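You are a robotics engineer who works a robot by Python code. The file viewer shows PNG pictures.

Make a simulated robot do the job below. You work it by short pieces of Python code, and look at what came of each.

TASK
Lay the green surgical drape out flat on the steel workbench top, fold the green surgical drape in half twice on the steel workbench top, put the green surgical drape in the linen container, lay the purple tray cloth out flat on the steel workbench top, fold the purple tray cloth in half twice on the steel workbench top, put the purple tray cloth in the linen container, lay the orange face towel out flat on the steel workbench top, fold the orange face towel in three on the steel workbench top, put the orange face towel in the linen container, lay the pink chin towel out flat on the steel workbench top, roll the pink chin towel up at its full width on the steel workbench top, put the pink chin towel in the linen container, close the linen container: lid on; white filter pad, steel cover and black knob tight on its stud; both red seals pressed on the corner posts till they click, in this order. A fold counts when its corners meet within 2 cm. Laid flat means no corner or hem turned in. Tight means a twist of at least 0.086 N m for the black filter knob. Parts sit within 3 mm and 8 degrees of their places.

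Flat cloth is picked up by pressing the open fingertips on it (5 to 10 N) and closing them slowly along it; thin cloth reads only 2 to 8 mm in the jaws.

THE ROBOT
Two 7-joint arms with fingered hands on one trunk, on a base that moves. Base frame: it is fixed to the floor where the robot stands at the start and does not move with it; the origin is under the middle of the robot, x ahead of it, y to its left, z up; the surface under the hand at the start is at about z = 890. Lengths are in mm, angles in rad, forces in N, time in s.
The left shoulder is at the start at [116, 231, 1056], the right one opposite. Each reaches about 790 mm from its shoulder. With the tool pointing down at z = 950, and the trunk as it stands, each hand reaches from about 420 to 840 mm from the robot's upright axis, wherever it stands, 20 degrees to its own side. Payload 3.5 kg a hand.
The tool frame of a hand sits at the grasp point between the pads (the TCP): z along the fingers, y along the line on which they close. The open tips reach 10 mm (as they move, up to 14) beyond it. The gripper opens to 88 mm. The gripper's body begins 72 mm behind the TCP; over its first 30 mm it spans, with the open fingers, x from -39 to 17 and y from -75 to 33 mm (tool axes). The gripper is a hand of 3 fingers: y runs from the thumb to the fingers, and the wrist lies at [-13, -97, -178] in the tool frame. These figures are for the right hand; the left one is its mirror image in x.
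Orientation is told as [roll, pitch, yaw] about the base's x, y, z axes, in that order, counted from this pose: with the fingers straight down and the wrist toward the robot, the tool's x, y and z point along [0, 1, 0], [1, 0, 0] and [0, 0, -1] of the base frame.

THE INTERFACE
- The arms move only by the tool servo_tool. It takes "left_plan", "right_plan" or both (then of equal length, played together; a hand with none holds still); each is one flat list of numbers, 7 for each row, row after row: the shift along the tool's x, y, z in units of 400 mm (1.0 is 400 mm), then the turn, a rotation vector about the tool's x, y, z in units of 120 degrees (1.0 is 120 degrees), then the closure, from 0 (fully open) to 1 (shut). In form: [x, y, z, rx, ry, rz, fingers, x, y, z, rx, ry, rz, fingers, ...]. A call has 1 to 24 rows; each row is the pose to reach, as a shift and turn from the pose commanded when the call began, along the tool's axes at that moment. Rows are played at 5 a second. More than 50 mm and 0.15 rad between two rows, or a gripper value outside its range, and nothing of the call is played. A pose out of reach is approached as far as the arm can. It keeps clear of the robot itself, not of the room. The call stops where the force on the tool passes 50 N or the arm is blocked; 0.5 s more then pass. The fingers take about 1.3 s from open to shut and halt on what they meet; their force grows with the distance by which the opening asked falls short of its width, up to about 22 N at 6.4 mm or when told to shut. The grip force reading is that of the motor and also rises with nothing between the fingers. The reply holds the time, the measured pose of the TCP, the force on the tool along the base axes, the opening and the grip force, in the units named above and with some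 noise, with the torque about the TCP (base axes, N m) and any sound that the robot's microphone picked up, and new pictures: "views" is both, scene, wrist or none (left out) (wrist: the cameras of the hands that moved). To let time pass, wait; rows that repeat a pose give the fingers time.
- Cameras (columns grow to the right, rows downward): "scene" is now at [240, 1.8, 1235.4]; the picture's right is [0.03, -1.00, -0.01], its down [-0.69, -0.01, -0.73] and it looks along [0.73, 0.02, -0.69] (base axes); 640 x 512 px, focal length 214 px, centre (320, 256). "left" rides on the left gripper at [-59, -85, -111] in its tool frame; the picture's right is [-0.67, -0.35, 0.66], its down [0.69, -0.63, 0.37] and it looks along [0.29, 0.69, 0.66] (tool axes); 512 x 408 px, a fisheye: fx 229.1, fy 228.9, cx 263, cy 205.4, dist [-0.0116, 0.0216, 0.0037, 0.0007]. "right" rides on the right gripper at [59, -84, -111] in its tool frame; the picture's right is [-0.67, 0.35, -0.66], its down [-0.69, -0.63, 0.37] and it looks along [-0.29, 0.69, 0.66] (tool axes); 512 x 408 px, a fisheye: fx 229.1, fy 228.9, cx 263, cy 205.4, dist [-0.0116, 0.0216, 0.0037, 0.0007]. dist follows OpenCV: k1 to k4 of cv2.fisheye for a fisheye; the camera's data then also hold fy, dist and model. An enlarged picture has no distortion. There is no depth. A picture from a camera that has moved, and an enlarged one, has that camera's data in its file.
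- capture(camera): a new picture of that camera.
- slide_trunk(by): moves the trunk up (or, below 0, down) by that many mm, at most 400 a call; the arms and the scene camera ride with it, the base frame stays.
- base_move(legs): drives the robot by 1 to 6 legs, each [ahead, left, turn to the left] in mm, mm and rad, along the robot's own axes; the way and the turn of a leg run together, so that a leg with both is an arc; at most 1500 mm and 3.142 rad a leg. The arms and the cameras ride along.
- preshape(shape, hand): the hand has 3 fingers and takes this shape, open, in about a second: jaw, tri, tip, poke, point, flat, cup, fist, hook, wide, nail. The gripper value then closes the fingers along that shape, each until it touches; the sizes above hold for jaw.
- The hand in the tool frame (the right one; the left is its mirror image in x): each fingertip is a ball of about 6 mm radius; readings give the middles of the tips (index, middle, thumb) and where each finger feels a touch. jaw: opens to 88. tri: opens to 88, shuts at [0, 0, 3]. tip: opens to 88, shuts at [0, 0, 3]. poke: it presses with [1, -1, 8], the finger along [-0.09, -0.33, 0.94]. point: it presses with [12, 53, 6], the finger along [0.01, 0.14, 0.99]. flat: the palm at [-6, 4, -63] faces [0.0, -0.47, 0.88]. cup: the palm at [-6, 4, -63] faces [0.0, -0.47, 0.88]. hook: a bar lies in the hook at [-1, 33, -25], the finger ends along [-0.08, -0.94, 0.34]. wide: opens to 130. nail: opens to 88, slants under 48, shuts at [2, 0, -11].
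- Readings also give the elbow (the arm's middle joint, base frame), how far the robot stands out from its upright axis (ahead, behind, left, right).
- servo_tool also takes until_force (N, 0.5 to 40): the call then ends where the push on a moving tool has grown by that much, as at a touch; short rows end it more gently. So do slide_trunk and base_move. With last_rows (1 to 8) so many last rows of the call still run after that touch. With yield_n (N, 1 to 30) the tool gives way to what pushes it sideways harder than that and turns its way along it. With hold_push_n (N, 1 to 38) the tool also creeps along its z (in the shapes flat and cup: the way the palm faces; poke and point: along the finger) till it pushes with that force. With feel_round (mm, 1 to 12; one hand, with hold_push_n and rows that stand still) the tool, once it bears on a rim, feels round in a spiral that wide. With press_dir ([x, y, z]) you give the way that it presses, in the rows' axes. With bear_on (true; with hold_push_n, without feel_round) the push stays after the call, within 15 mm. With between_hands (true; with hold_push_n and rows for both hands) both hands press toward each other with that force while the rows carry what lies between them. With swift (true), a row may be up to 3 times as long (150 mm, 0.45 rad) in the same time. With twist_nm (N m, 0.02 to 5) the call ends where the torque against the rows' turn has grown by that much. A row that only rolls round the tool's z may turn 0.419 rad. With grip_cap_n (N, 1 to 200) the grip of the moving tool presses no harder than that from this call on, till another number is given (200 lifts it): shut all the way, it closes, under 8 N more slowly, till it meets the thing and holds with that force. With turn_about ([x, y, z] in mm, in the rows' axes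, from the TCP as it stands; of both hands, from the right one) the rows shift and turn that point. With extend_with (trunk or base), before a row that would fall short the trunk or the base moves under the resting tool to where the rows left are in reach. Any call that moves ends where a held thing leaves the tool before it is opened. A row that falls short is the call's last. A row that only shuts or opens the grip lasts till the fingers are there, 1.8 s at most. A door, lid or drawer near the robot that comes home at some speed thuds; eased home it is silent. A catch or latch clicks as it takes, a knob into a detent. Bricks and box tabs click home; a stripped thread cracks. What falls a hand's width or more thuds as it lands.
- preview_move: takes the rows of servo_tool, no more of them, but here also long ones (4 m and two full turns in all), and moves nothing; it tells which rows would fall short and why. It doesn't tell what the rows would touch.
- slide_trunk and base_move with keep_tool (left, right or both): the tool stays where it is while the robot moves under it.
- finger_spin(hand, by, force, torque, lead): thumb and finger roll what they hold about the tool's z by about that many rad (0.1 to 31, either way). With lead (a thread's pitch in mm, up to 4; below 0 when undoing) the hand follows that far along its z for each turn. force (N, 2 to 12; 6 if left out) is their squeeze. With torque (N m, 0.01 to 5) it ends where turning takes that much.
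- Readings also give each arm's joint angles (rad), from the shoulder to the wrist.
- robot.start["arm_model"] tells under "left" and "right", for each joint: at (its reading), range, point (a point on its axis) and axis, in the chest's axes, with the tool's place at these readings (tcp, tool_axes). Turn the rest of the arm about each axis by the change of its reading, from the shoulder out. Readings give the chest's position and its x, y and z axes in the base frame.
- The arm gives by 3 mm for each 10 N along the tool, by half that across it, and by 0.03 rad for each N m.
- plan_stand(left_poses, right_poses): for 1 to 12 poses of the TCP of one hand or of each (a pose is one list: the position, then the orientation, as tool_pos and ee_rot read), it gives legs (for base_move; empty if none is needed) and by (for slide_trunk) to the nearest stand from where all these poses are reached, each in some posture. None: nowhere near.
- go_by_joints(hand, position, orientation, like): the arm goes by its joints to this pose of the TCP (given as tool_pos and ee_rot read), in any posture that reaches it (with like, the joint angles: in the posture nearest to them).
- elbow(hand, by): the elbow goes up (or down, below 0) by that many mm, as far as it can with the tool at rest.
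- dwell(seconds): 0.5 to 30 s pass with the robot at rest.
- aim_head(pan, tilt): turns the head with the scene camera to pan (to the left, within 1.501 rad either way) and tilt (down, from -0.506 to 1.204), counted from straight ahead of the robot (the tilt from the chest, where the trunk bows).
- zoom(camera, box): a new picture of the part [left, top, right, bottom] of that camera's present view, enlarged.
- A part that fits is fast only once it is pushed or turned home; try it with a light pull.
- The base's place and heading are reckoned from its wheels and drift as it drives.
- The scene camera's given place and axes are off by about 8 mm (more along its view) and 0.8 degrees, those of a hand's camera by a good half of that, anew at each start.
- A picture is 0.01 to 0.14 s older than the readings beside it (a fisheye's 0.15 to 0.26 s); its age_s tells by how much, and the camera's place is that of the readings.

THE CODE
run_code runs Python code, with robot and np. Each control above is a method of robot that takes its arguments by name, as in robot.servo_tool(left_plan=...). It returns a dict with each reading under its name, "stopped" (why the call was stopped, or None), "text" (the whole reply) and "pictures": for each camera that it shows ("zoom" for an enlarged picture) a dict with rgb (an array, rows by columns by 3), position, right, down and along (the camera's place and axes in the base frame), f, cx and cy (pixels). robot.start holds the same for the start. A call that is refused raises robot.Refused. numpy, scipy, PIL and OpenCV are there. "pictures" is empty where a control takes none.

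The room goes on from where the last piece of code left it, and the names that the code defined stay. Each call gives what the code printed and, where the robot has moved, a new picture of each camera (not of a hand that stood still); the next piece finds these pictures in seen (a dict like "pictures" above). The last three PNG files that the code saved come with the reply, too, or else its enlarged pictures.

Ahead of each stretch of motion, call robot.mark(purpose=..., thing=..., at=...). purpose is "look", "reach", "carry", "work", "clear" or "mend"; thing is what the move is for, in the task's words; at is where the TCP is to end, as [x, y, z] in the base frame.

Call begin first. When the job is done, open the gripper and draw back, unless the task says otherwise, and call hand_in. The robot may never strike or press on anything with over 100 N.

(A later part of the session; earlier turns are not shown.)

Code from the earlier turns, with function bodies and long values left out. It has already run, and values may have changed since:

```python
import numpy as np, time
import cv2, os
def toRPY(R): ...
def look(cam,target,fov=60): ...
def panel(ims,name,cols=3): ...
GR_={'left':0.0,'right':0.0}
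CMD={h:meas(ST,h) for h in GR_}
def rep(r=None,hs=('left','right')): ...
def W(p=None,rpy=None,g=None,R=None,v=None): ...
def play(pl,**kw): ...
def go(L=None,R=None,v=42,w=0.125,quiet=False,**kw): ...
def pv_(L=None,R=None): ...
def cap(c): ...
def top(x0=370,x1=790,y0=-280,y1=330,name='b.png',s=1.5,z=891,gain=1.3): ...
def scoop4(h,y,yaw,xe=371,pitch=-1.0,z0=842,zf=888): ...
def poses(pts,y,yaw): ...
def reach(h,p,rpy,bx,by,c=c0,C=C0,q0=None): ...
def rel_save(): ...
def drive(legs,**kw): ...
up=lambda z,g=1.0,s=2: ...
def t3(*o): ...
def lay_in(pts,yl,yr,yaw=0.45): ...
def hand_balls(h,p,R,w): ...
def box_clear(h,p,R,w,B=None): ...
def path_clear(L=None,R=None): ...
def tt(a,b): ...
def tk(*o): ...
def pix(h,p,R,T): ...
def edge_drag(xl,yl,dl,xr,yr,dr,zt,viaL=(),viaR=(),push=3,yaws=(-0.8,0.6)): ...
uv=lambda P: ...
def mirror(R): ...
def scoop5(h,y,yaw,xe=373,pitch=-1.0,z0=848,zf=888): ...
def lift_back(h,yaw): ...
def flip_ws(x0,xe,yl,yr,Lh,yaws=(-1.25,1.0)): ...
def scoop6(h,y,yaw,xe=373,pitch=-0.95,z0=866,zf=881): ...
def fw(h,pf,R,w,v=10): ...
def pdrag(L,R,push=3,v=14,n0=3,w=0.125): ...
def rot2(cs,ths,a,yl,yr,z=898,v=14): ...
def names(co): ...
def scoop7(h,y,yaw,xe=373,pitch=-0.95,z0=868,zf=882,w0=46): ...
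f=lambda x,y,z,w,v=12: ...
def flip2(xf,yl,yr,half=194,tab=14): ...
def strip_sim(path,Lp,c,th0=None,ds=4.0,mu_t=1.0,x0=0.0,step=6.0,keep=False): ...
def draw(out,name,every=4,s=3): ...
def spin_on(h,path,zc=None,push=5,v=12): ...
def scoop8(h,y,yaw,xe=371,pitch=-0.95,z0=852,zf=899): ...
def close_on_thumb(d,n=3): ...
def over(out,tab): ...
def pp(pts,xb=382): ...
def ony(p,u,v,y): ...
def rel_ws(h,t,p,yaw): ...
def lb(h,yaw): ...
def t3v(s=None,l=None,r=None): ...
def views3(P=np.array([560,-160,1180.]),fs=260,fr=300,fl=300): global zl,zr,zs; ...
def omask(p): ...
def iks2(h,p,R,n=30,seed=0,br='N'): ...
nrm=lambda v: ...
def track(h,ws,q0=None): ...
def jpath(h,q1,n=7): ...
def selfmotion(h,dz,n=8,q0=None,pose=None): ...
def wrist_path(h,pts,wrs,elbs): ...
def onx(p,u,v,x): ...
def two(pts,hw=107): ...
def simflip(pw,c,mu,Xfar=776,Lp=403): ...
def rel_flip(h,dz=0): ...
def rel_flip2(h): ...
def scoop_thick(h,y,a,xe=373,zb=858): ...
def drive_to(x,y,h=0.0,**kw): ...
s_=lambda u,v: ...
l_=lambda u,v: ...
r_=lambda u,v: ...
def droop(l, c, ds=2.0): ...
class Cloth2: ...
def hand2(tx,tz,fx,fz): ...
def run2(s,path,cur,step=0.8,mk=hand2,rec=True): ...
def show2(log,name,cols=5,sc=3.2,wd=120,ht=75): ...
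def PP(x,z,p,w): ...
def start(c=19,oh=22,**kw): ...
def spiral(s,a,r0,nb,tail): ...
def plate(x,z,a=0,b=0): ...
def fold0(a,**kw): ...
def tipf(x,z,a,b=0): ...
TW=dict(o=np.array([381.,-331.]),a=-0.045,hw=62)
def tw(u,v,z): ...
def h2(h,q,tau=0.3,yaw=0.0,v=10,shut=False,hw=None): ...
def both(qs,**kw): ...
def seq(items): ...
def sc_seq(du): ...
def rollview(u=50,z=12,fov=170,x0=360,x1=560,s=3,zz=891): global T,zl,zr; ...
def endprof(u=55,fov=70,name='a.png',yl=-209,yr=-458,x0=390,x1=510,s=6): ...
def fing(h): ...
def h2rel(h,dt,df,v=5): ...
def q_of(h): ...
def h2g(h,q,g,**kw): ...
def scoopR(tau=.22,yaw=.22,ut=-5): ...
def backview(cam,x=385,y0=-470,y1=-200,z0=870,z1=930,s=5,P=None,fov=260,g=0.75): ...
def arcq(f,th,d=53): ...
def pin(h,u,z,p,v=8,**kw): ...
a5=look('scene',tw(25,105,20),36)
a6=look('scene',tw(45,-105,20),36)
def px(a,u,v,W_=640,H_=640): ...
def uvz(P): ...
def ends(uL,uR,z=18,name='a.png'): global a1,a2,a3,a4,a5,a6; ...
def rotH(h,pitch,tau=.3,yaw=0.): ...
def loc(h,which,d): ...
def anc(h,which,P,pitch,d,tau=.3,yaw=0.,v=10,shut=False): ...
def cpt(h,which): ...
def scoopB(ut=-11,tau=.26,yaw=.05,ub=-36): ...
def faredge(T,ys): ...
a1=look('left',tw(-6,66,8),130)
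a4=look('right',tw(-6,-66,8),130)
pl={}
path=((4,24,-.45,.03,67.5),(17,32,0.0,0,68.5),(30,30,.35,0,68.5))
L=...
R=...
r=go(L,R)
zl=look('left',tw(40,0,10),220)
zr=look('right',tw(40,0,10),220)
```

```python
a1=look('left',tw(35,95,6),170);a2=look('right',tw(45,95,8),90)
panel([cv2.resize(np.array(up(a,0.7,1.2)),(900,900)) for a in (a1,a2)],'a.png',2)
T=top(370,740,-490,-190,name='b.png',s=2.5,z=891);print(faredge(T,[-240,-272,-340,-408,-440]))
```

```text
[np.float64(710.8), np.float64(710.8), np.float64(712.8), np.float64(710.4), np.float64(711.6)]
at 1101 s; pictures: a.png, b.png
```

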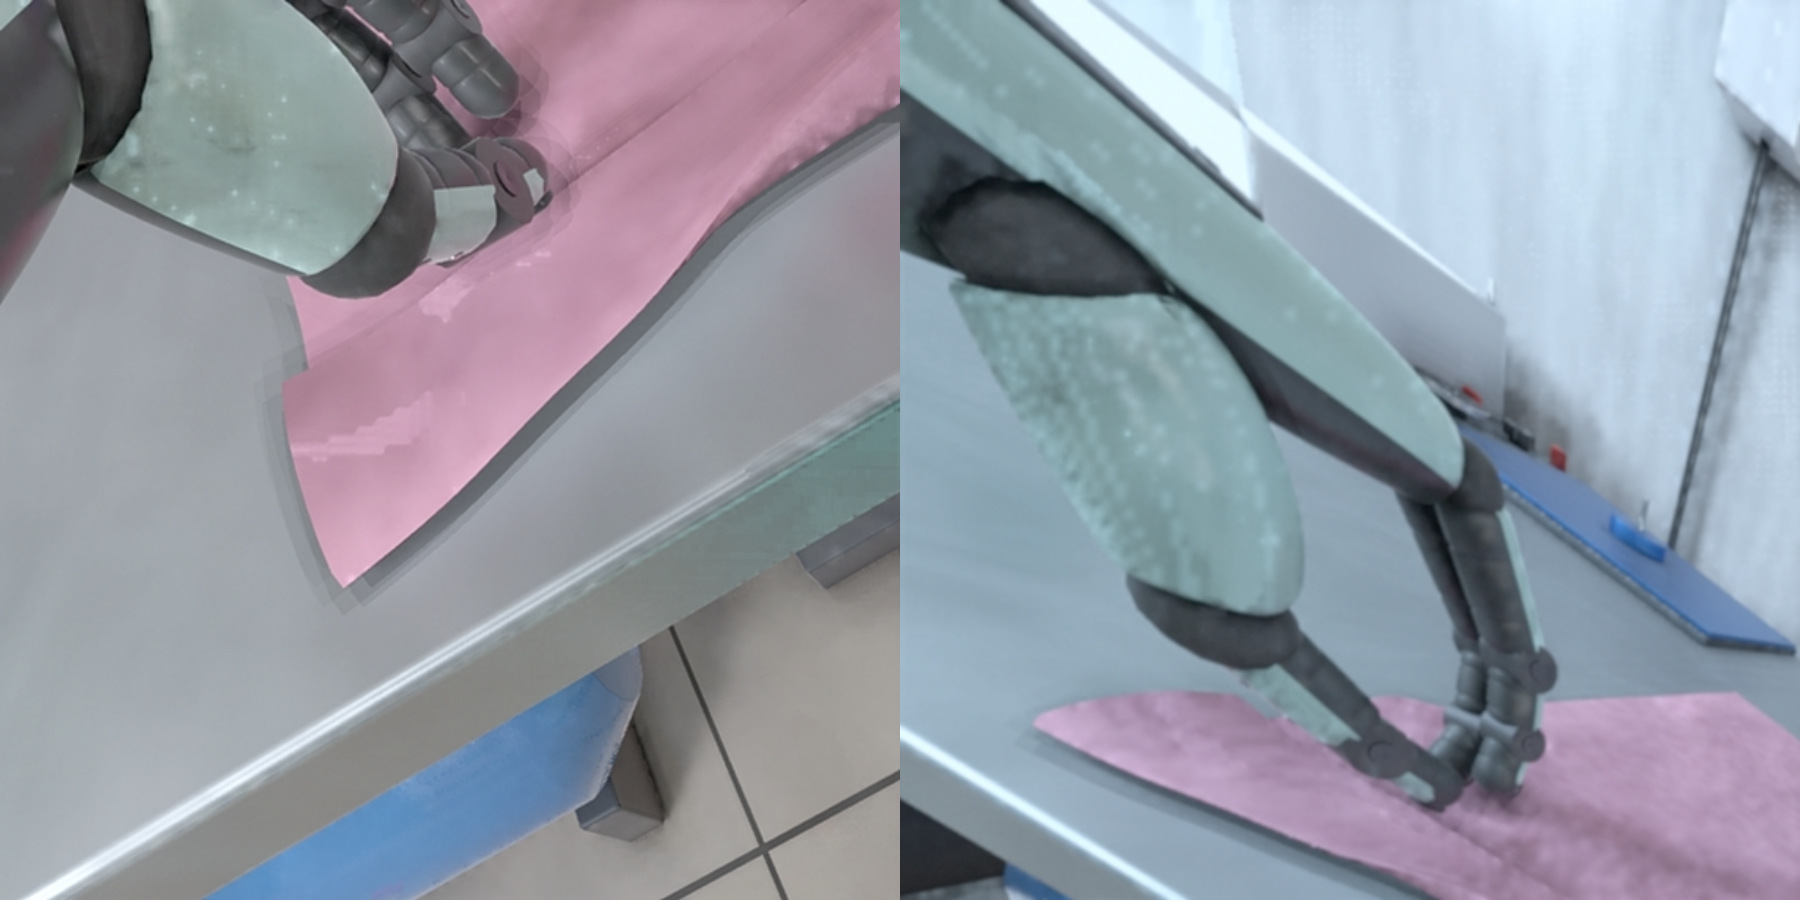

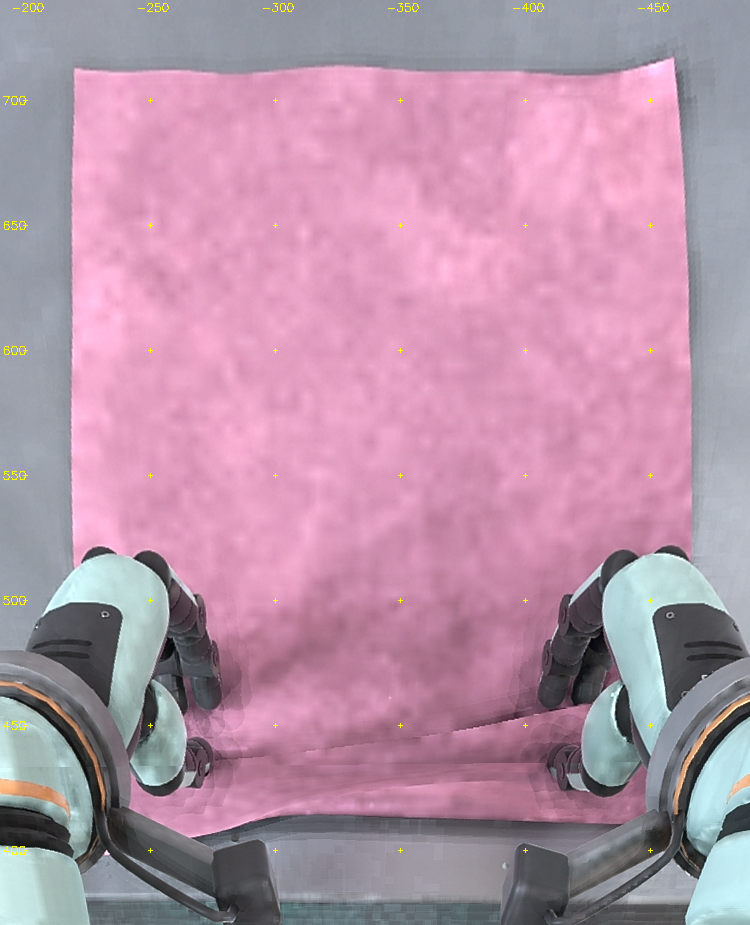

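```python
L=[h2('left',q,v=v_,tau=.26,hw=hw_) for q,v_,hw_ in (([50,22,76,28],8,74),([22,25,58,27],14,79),([-2,20,47,21],12,82))]
R=[h2('right',q,v=v_,tau=.26,hw=hw_) for q,v_,hw_ in (([51,22,77,31],8,71.5),([30,26,66,29],14,70),([9,20,58,22],12,70))]
L.append(h2g('left',[-3,12.5,46,11.0],L[-1]['g'],v=4,tau=.26,hw=82));R.append(h2g('right',[9,12.5,58,10.6],R[-1]['g'],v=4,tau=.26,hw=70))
r=go(L,R)
print(fing('left'),fing('right'))
zl=look('left',tw(30,10,10),250);zr=look('right',tw(30,10,10),250)
panel([up(zl,0.75,1.7),up(zr,0.75,1.7)],'a.png',2)
T=top(370,540,-490,-190,name='b.png',s=3.3,z=895)
```

```text
left joints allow a turn about the tool's z of: [5.236, -0.698] | right joints allow a turn about the tool's z of: [0.524, -5.061] | stops so far: 2
left [404.4, -259.2, 904.5] [-0.253, 0.027, -0.003] F [0.2, -0.2, 5.2] w 35.3 gf 0.0 elb [127.0, -2.0, 978.0] q [0.29, 0.36, -0.61, 2.07, 0.68, -1.72, 1.43] 
right [416.4, -412.1, 903.9] [0.269, 0.039, -0.002] F [1.3, 0.0, 3.1] w 36.3 gf 0.0 elb [107.0, -623.0, 964.0] q [0.22, 0.24, -0.45, 2.04, 0.68, -1.72, 1.24] 
[[47.  76.4 13. ]
 [48.  90.5  9.3]
 [-0.9 83.3 14.2]] [[ 59.  -64.7  10.9]
 [ 59.6 -77.5   8.4]
 [ 10.2 -69.   14.1]]
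at 1103 s; pictures: scene, right, left, a.png, b.png
```

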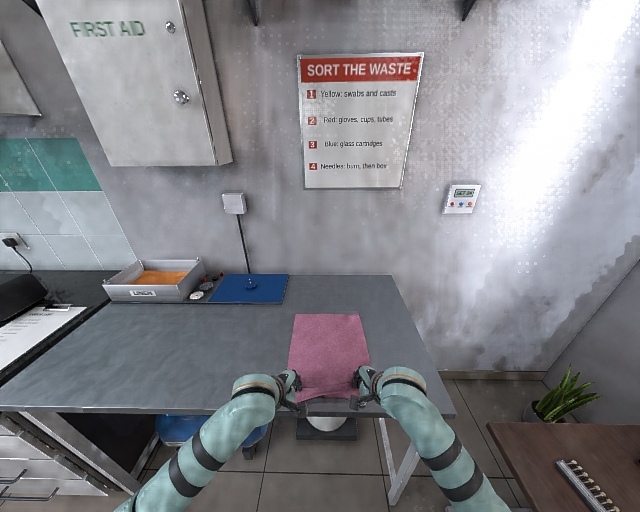

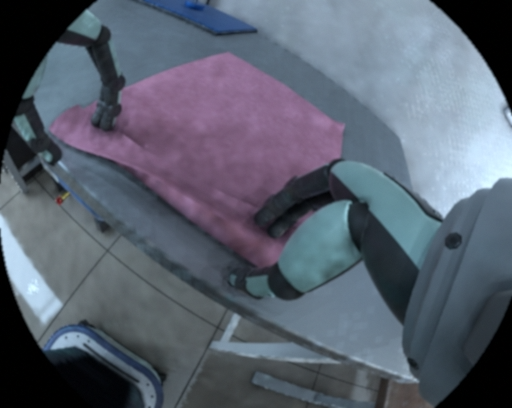

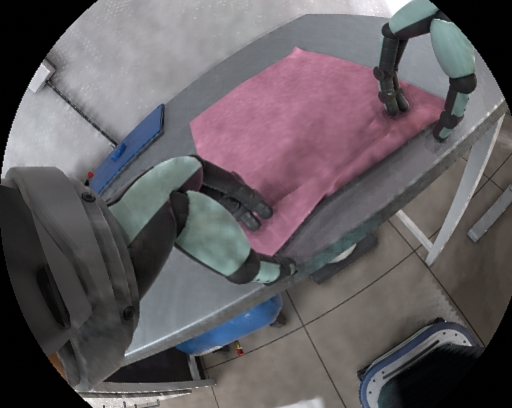

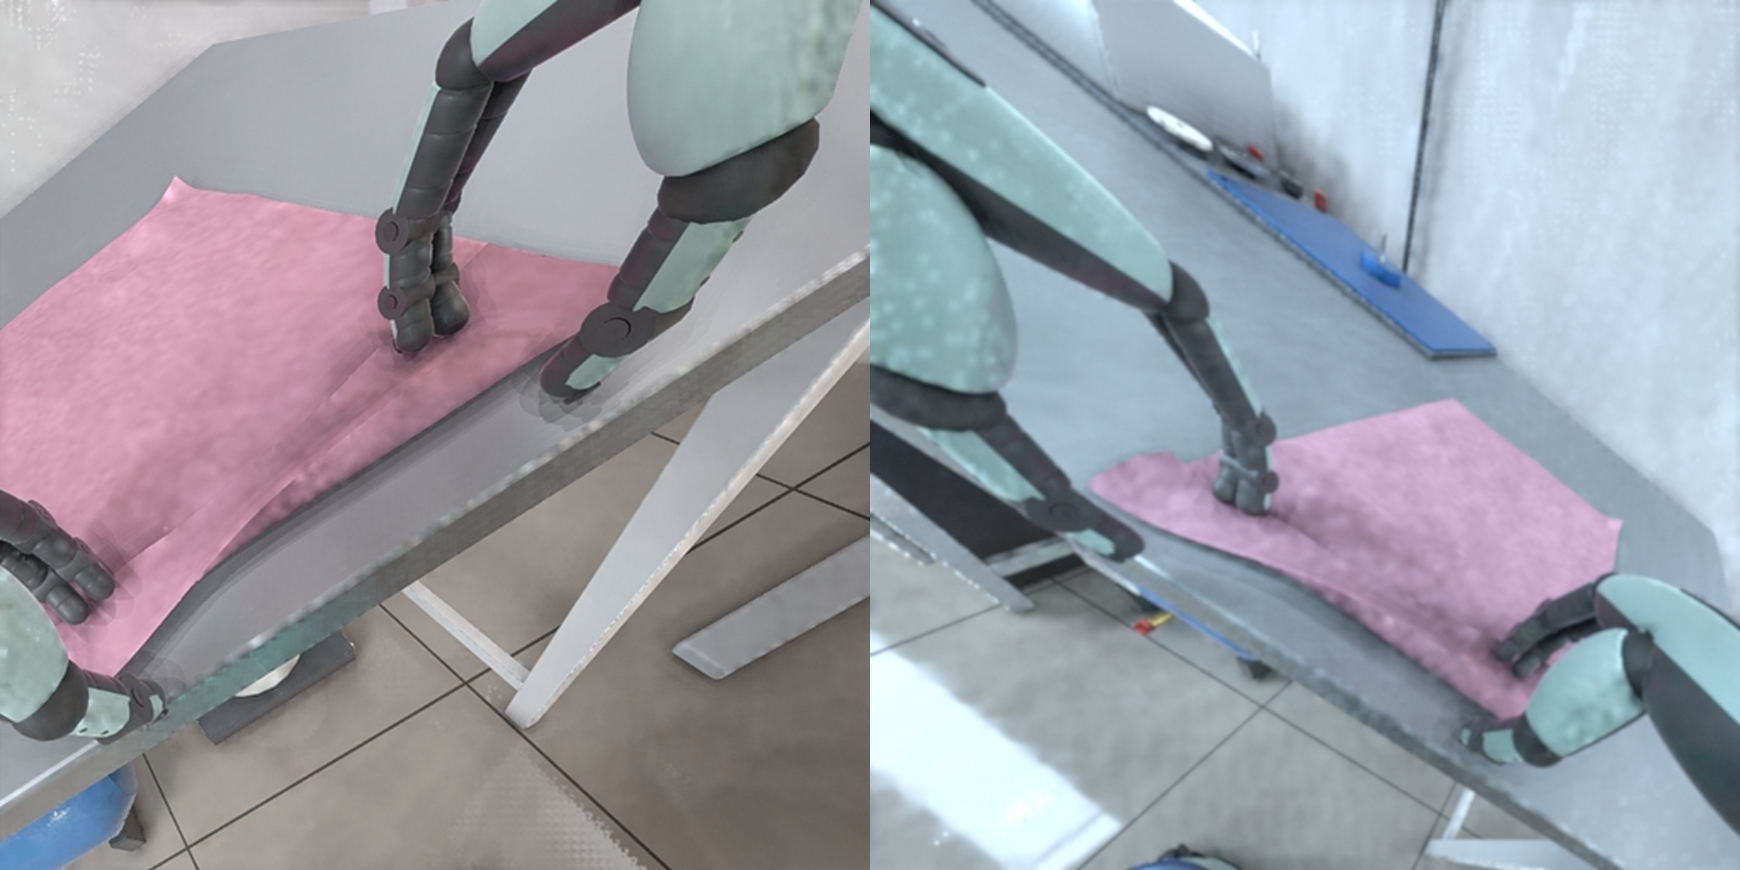

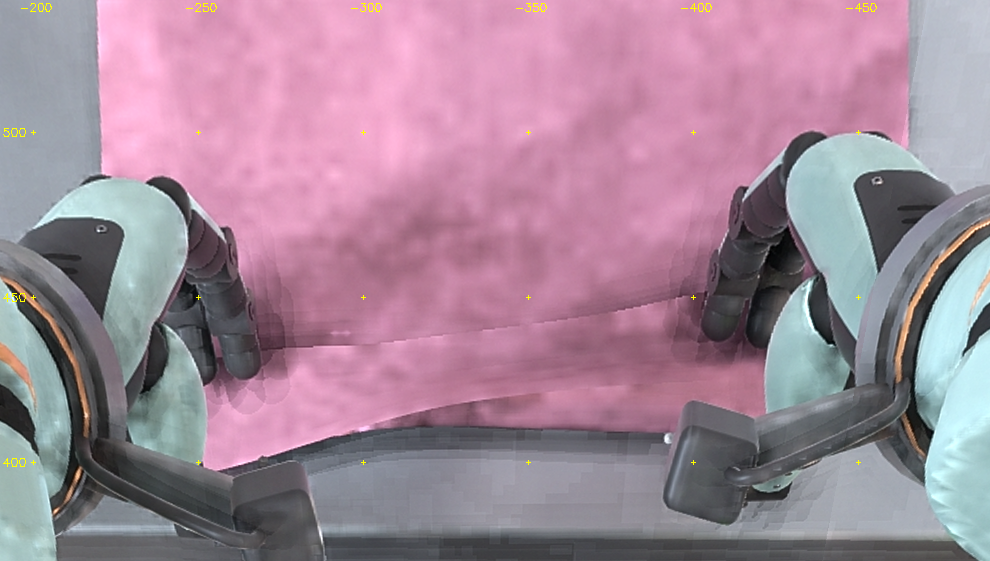

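```python
def drag_swing(dxs,back=2.,dz=-0.9,pend=-0.8,dy=(0,0),v=10):
    ws={}
    for h,dx,dy_ in zip(('left','right'),dxs,dy):
        P=cpt(h,'mid');d=88*(1-GR_[h])+12.5;p0=toRPY(CMD[h][1])[1];Q=P+[-dx,dy_,0]
        ws[h]=[anc(h,'mid',P-[3,0,0],p0,d,.26,0,5),anc(h,'mid',Q,min(p0,0.0),d,.26,0,v),anc(h,'mid',Q+[-back/2,0,dz/2],pend/2,d,.265,.025,12),anc(h,'mid',Q+[-back,0,dz],pend,d,.27,.05,12)]
        for w_ in ws[h]: w_['g']=GR_[h]
    return ws
ws=drag_swing((40.5,49))
print(pv_(ws['left'],ws['right']))
r=go(ws['left'],ws['right']);print(fing('left'),fing('right'))
T=top(330,480,-490,-190,name='b.png',s=3.3,z=893)
zl=look('left',tw(-10,0,0),300);zr=look('right',tw(-10,0,0),300)
panel([up(zl,0.75,1.7),up(zr,0.75,1.7)],'a.png',2)
```

```text
(True, 13, 'every row is in reach')
left joints allow a turn about the tool's z of: [3.491, -0.698] | right joints allow a turn about the tool's z of: [0.349, -3.665] | stops so far: 2
left [364.7, -257.5, 882.2] [-0.263, -0.806, -0.053] F [0.0, 0.3, 4.1] w 36.5 gf 0.1 elb [8.0, 37.0, 976.0] q [-0.07, 0.5, -0.9, 1.98, -1.07, -0.79, 1.94] 
right [367.7, -412.7, 883.4] [0.276, -0.803, 0.047] F [0.9, -0.3, 3.1] w 37.0 gf 0.1 elb [-62.0, -628.0, 970.0] q [-0.31, 0.26, -0.58, 1.97, -1.18, -0.32, 1.59] 
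[[  1.   77.2   9.1]
 [  5.3  92.1   6.8]
 [-31.7  85.7 -25.7]] [[  5.1 -64.4   9.3]
 [  9.6 -77.2   8.1]
 [-29.5 -70.4 -25. ]]
at 1106 s; pictures: scene, right, left, b.png, a.png
```

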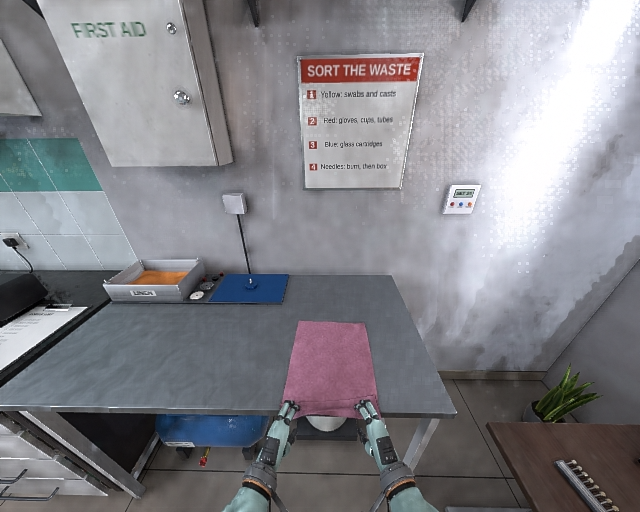

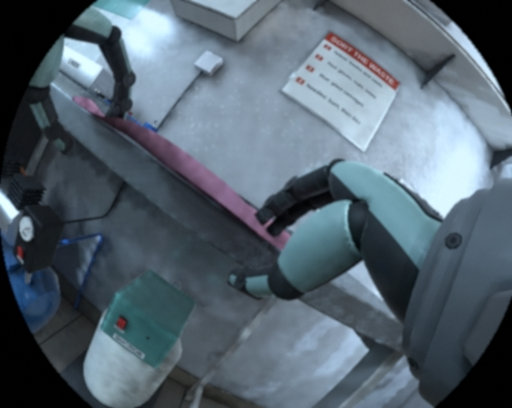

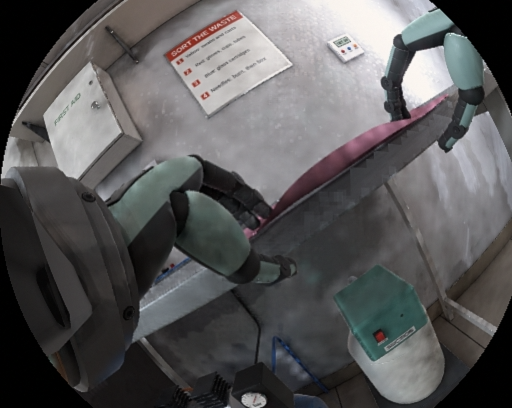

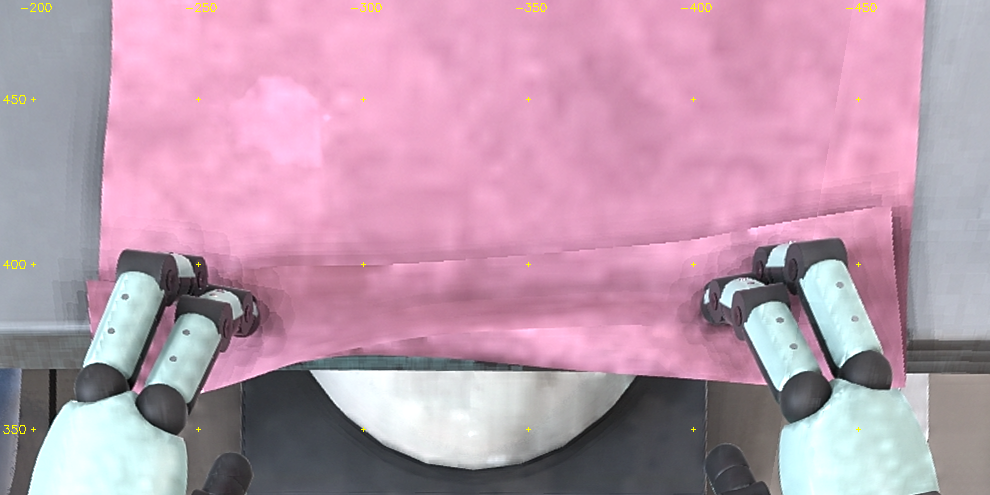

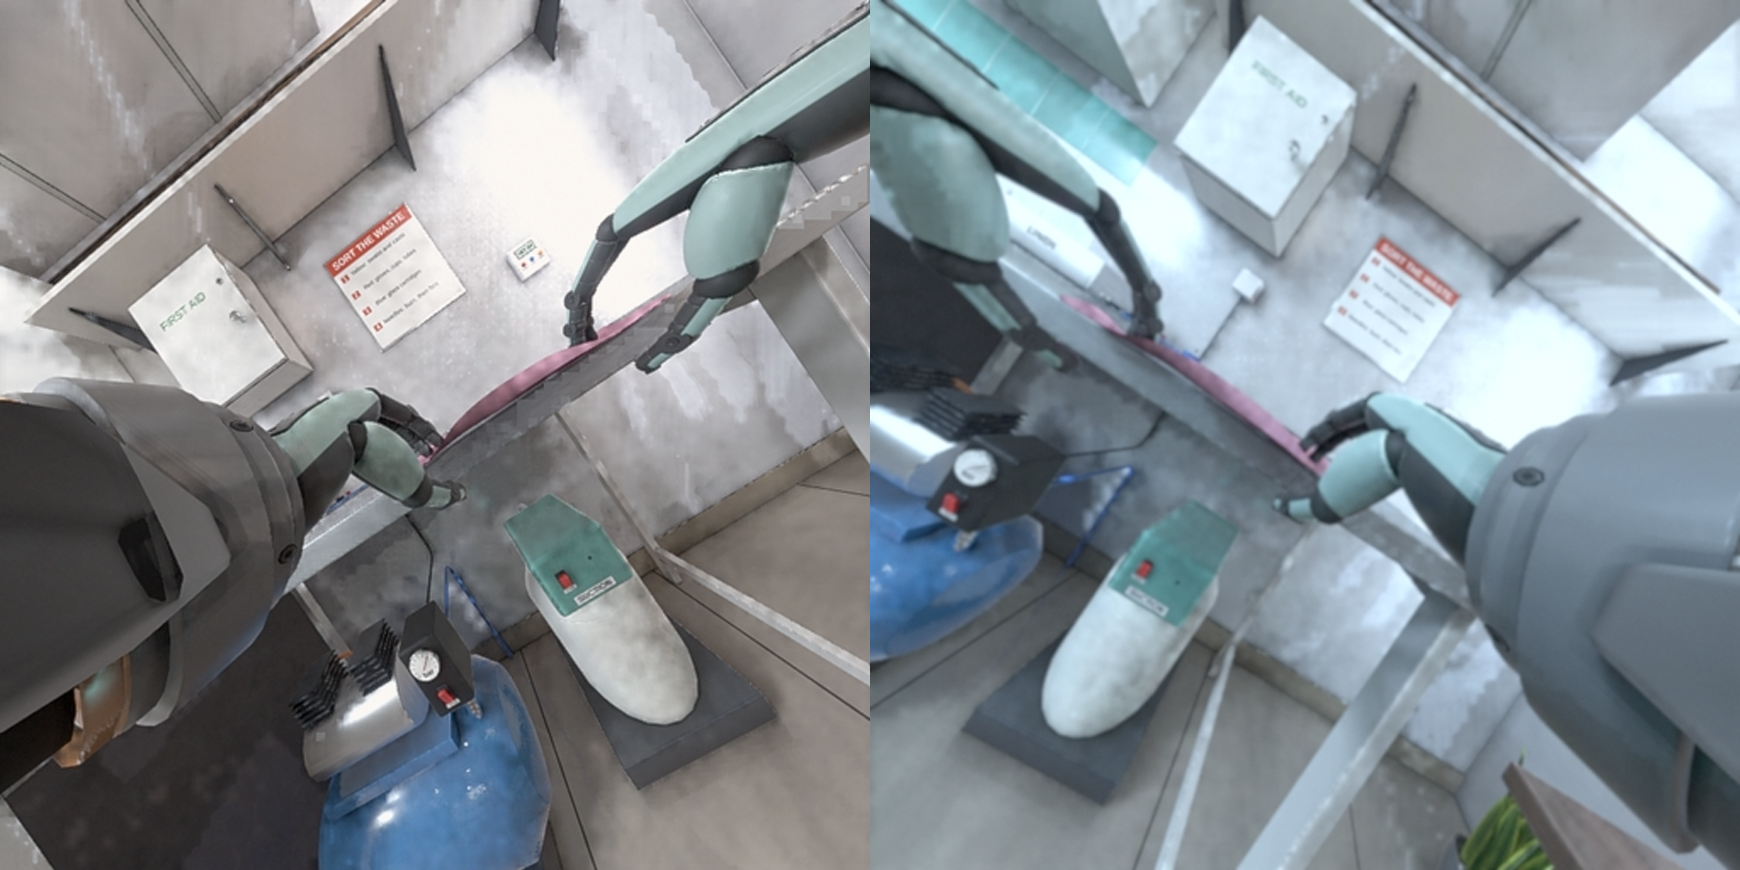

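```python
pL,RL=CMD['left'];pR,RR=CMD['right']
r=go([W(pL-[1,0,0],R=RL,v=3)],[W(pR-[6,0,0],R=RR,v=3)],quiet=True)
k1=dict(tau=.27,yaw=.05)
def scoopC(h,e,hw):
    return [h2(h,np.array(q)+[e,0,e,0],v=v_,hw=hw,**k1) for q,v_ in (([-25,-22,6,13.5],8),([-15,-15,8,14],8),([-9,-7,9,15.5],6),([-8.5,1,7,19.5],5))]
r=go(scoopC('left',0,83),scoopC('right',-1.5,70));print(fing('left'),fing('right'))
T=top(330,480,-490,-190,name='b.png',s=3.3,z=897)
a1=look('left',tw(-6,83,8),130);a4=look('right',tw(-6,-70,8),130);a2=look('right',tw(-6,83,8),70);a3=look('left',tw(-6,-70,8),70)
panel([cv2.resize(np.array(up(a,0.7,1.2)),(700,700)) for a in (a1,a2,a3,a4)],'a.png',2)
```

```text
left joints allow a turn about the tool's z of: [3.491, -0.698] | right joints allow a turn about the tool's z of: [0.349, -3.665] | stops so far: 2
left [378.9, -256.2, 900.4] [-0.267, -0.872, -0.051] F [0.2, -0.2, -0.9] w 14.0 gf 0.2 elb [15.0, 38.0, 975.0] q [-0.05, 0.5, -0.88, 1.98, -1.13, -0.78, 1.96] 
right [378.1, -413.0, 899.7] [0.274, -0.872, 0.05] F [0.5, 1.1, 0.3] w 14.5 gf 11.1 elb [-60.0, -613.0, 966.0] q [-0.31, 0.21, -0.54, 1.98, -1.35, -0.25, 1.67] 
[[ 4.1 79.5 17.8]
 [10.9 95.1 18.4]
 [-7.6 85.4  1.3]] [[  5.1 -65.2  18.4]
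 [  8.6 -78.1  16.1]
 [-10.9 -70.9  -2.5]]
at 1110 s; pictures: scene, right, left, b.png, a.png
```

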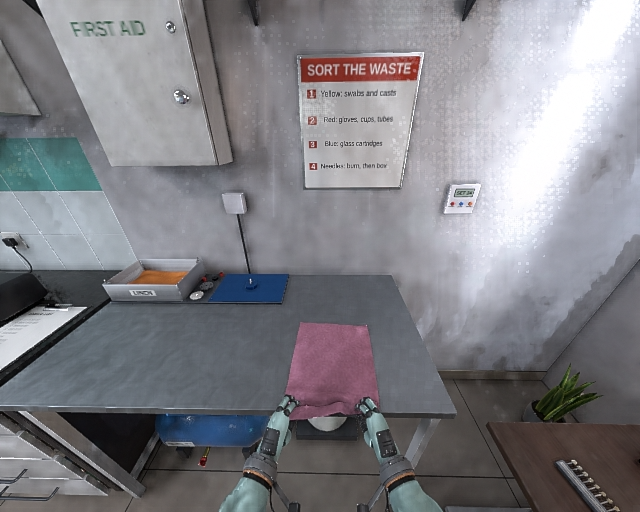

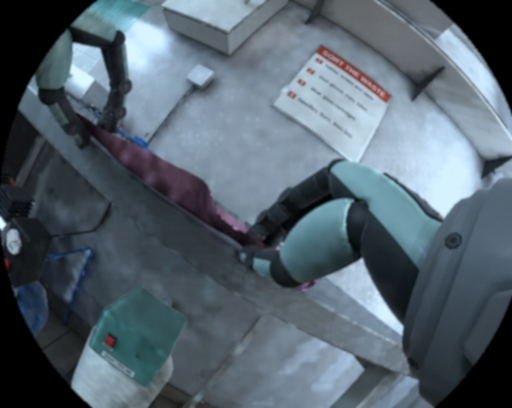

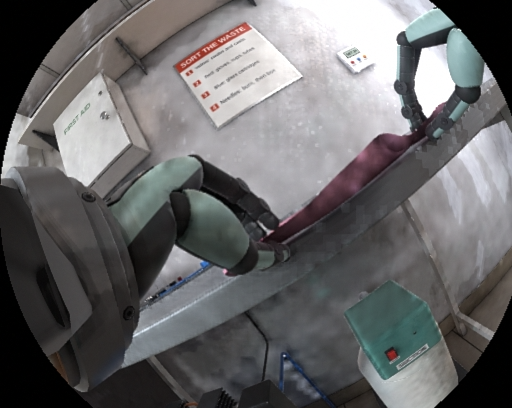

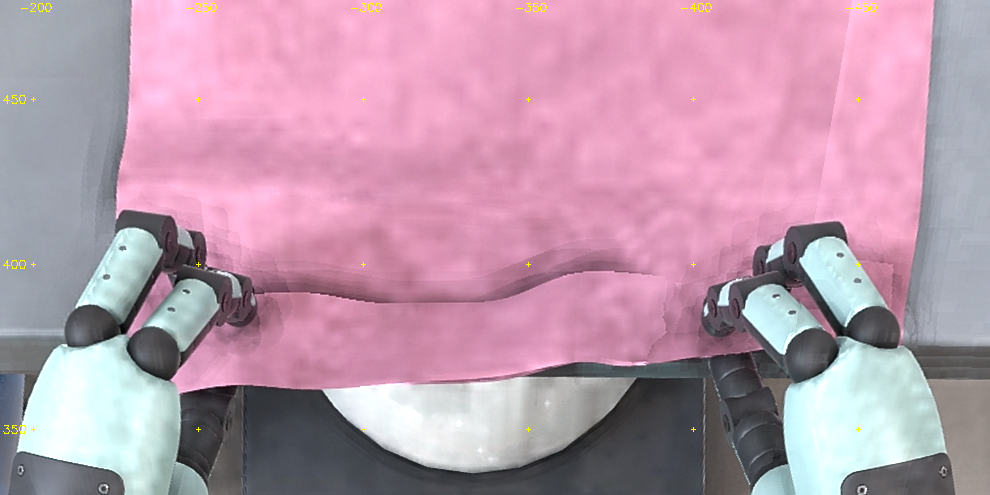

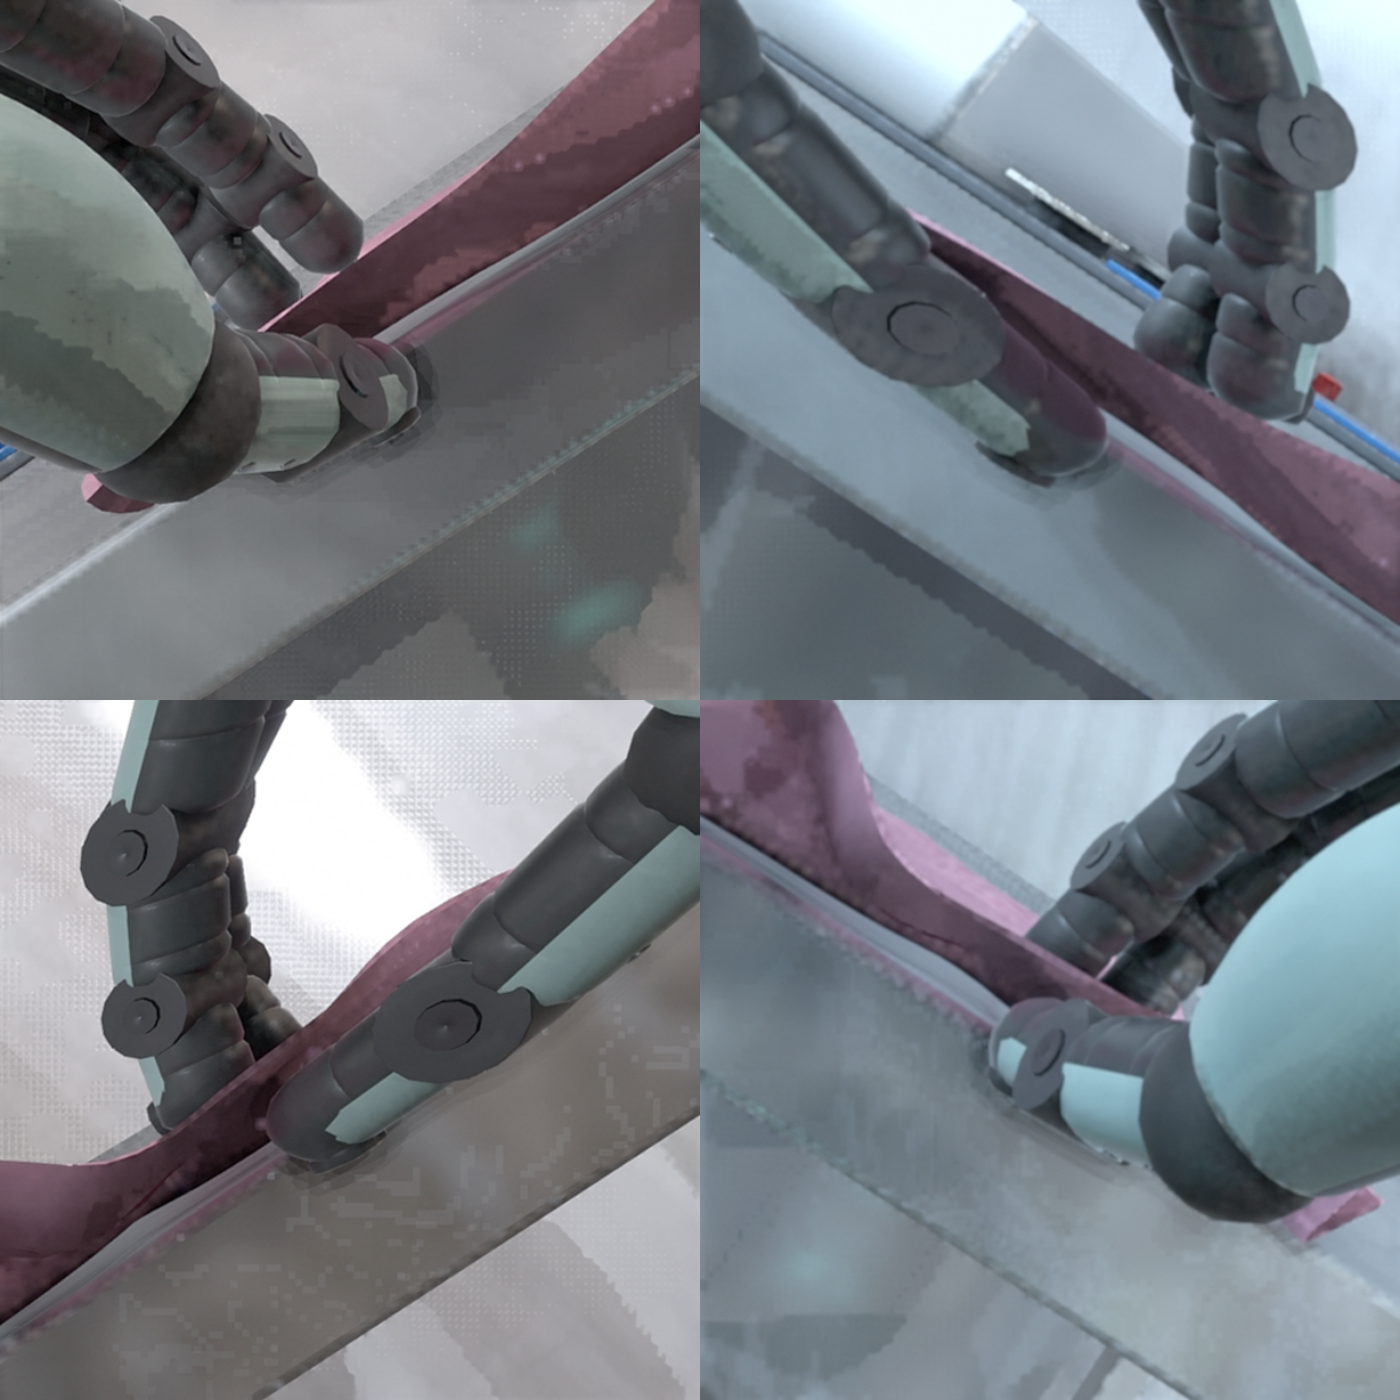

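```python
pl={}
for h,s_ in(('left',[-2,0,0]),('right',[-1,0,0.5])):
    p,Rm=CMD[h];pl[h]=[(p+s_,Rm,1.0)]*4
r=play(pl);rep(r,['left','right']);print(fing('left'),fing('right'))
T=top(330,700,-500,-190,name='b.png',s=2.6,z=891);print(faredge(T,[-260,-290,-350,-420,-450]))
a1=look('left',tw(-6,83,8),130);a4=look('right',tw(-6,-70,8),130);a2=look('right',tw(-6,83,8),70);a3=look('left',tw(-6,-70,8),70)
panel([cv2.resize(np.array(up(a,0.7,1.2)),(700,700)) for a in (a1,a2,a3,a4)],'a.png',2)
```

```text
left joints allow a turn about the tool's z of: [3.491, -0.698] | right joints allow a turn about the tool's z of: [0.349, -3.665] | stops so far: 2
left [375.5, -255.6, 900.8] [-0.265, -0.873, -0.05] F [-0.1, -0.3, 2.3] w 0.0 gf 13.0 elb [13.0, 35.0, 976.0] q [-0.05, 0.5, -0.88, 1.98, -1.13, -0.78, 1.97] 
right [377.6, -412.9, 900.8] [0.274, -0.872, 0.05] F [0.2, 0.0, 1.3] w 4.1 gf 12.6 elb [-59.0, -622.0, 964.0] q [-0.3, 0.23, -0.55, 1.98, -1.35, -0.28, 1.69] 
[[-1.9 78.3 13.6]
 [ 5.  93.1 11.5]
 [-7.9 85.2  3.4]] [[  1.  -64.7  14.5]
 [  4.  -78.6  12.9]
 [ -8.7 -69.7   4.2]]
[np.float64(665.4), np.float64(663.8), np.float64(661.2), np.float64(653.8), np.float64(650.4)]
at 1112 s; pictures: scene, right, left, b.png, a.png
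```

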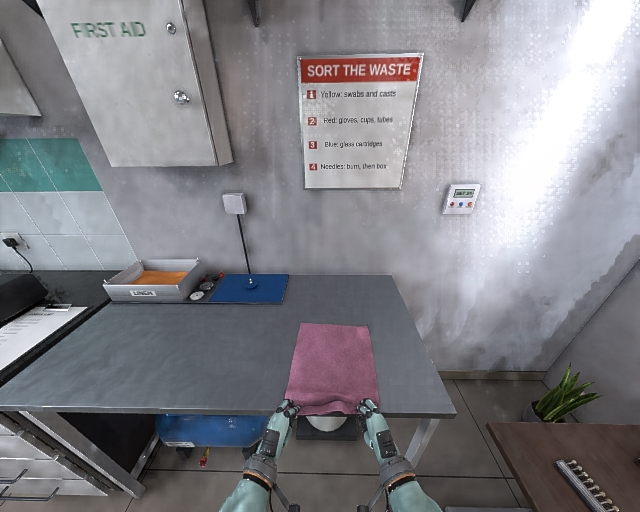

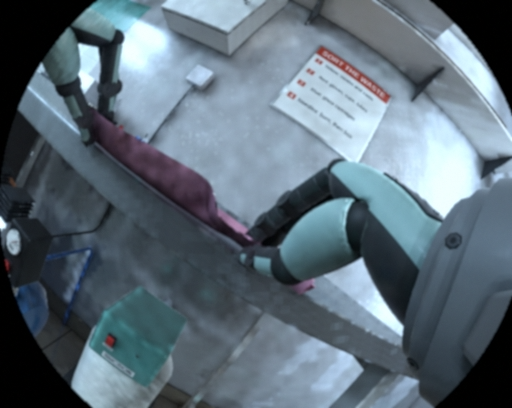

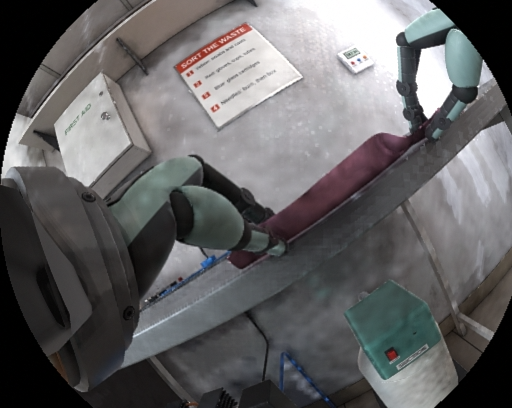

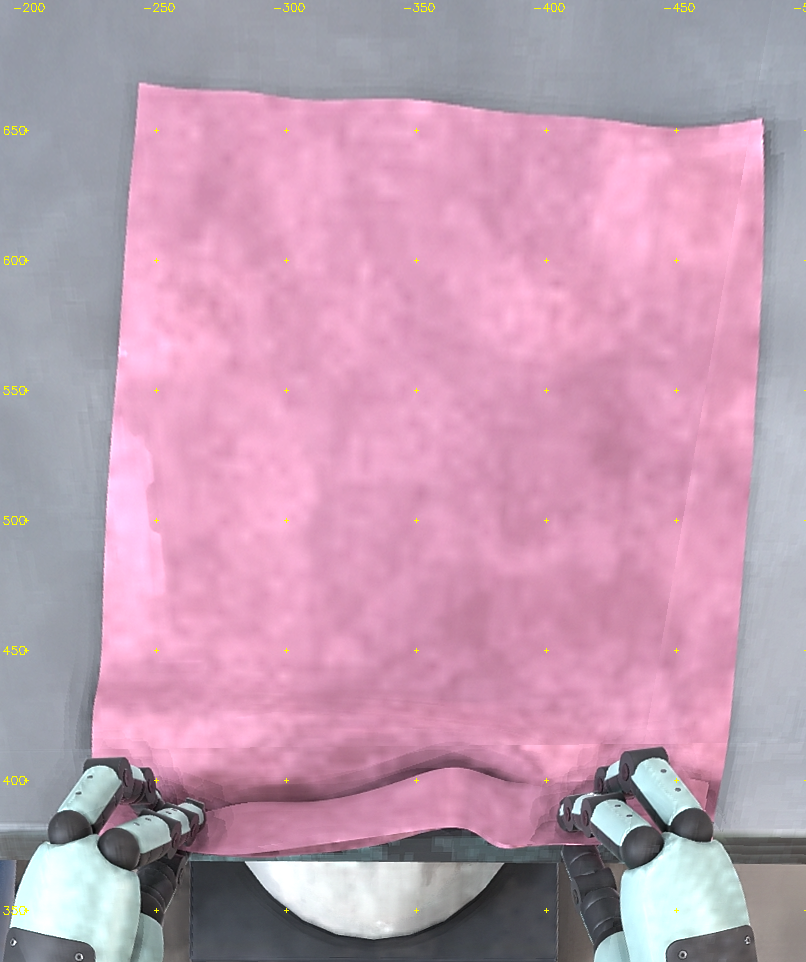

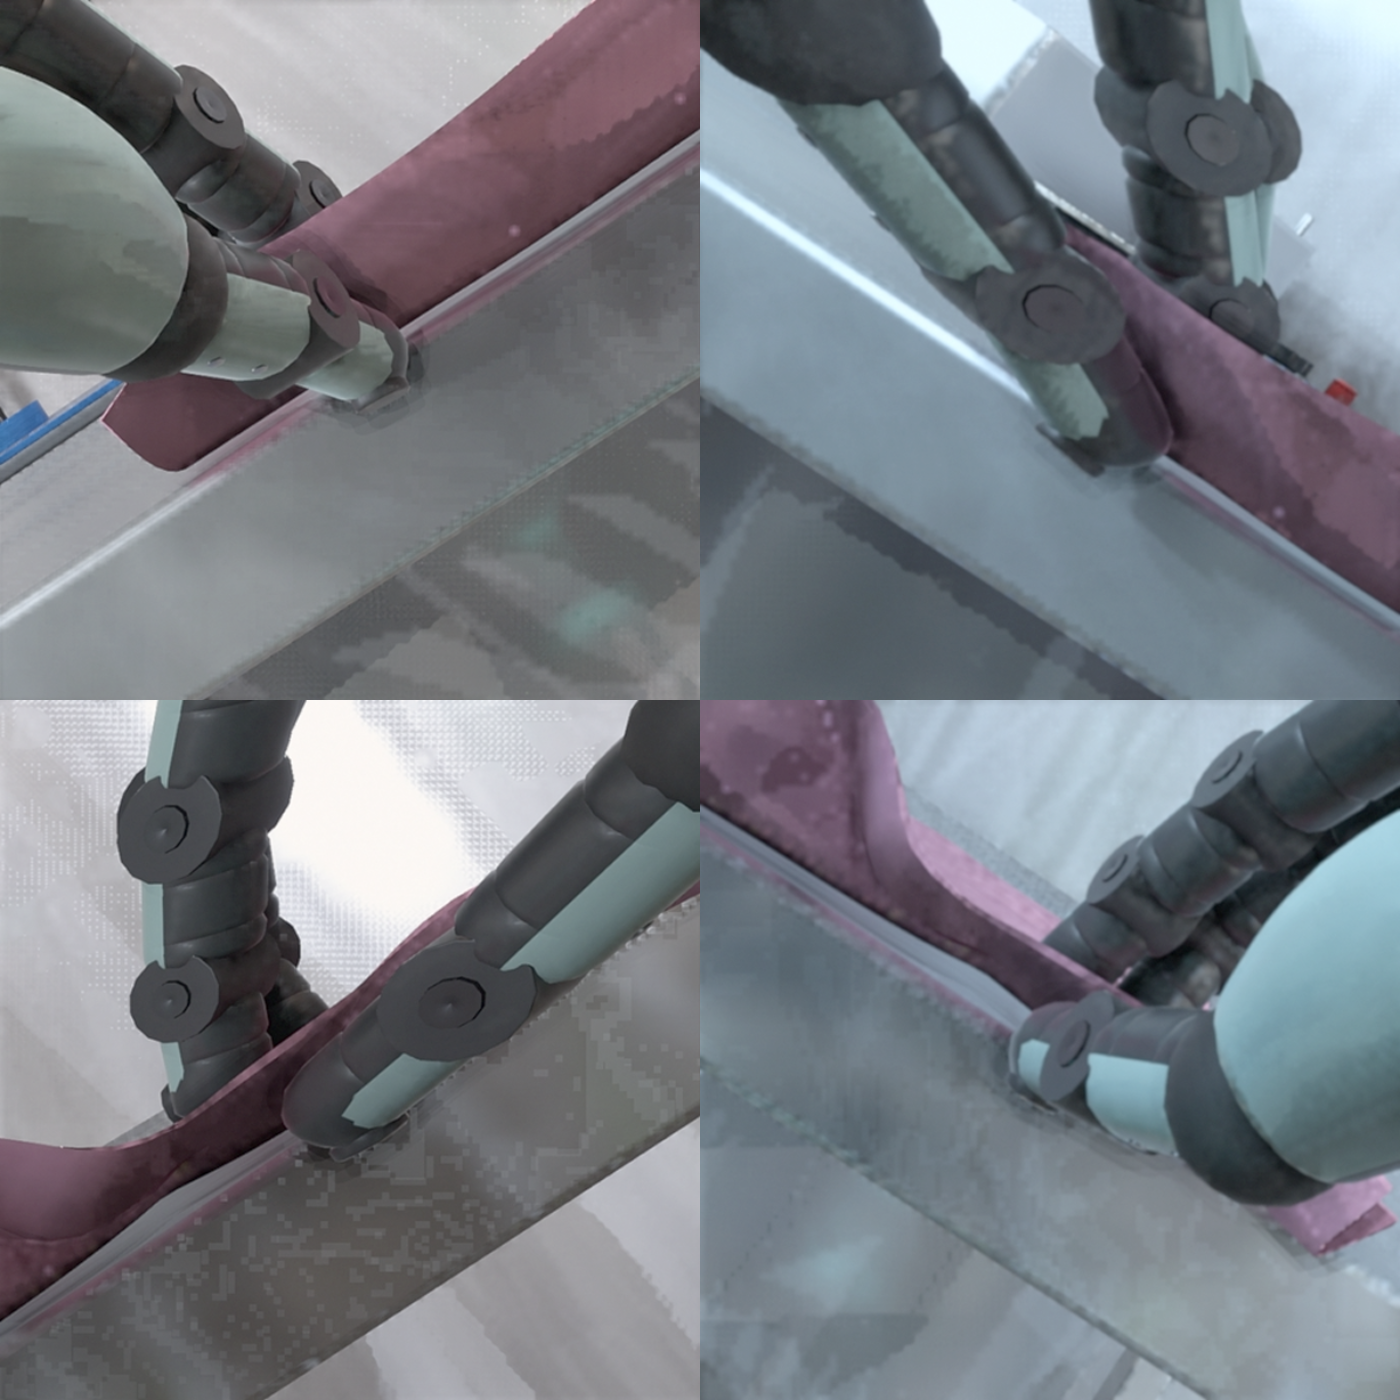

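```python
TW.update(o=np.array([381.7,-334.6]),a=-0.068,hw=78.5)
print(fing('left'),fing('right'))
L=[pin('left',u,z,p,tau=.26,yaw=y_,hw=hw_) for u,z,p,y_,hw_ in((-2,22,-.45,0,79),(15,31,0,0,79.5),(33,32,.42,0,79.5))]
R=[pin('right',u,z,p,tau=t_,yaw=y_,hw=hw_) for u,z,p,y_,hw_,t_ in((10,23,-.45,.08,79,.24),(27,34,0,.05,79.5,.2),(41,35,.42,.05,79.5,.2))]
print(pv_(L,R))
r=go(L,R)
print(fing('left'),fing('right'))
def ends(uL,uR,z=18,name='a.png',v0=-10):
    global a1,a2,a3,a4,a5,a6
    a1=look('left',tw(uL,112+v0,z),100);a2=look('right',tw(uL,105+v0,z),75);a3=look('left',tw(uR,-105+v0,z),75);a4=look('right',tw(uR,-112+v0,z),110)
    a5=look('scene',tw(uL,100+v0,z),40);a6=look('scene',tw(uR,-100+v0,z),40)
    panel([cv2.resize(np.array(up(a,0.75,1.2)),(600,600)) for a in (a1,a2,a5,a3,a4,a6)],name,3)
ends(28,36,z=15)
T=top(350,500,-490,-190,name='b.png',s=3.5,z=905)
```

```text
[[ -7.4  70.6  13.6]
 [ -1.5  85.7  11.5]
 [-13.9  77.1   3.4]] [[  5.2 -71.9  14.5]
 [  9.2 -85.6  12.9]
 [ -4.2 -77.5   4.2]]
(True, 12, 'every row is in reach')
left joints allow a turn about the tool's z of: [2.443, -0.873] | right joints allow a turn about the tool's z of: [0.349, -2.443] | stops so far: 2
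left [420.1, -256.1, 923.6] [-0.261, 0.422, -0.068] F [0.3, 0.4, -0.6] w 0.0 gf 13.8 elb [205.0, -17.0, 1016.0] q [0.56, 0.36, -0.51, 1.81, 1.34, -2.1, 1.59] 
right [421.0, -416.2, 925.2] [0.204, 0.42, -0.016] F [-0.6, -0.3, 0.3] w 0.2 gf 13.0 elb [190.0, -615.0, 997.0] q [0.49, 0.24, -0.38, 1.85, 1.28, -2.31, 1.63] 
[[36.7 73.8 30.9]
 [33.7 91.5 25.7]
 [24.8 79.9 33.2]] [[ 47.  -71.6  33.8]
 [ 47.2 -88.8  30.8]
 [ 33.8 -77.5  38.2]]
at 1115 s; pictures: scene, right, left, a.png, b.png
```

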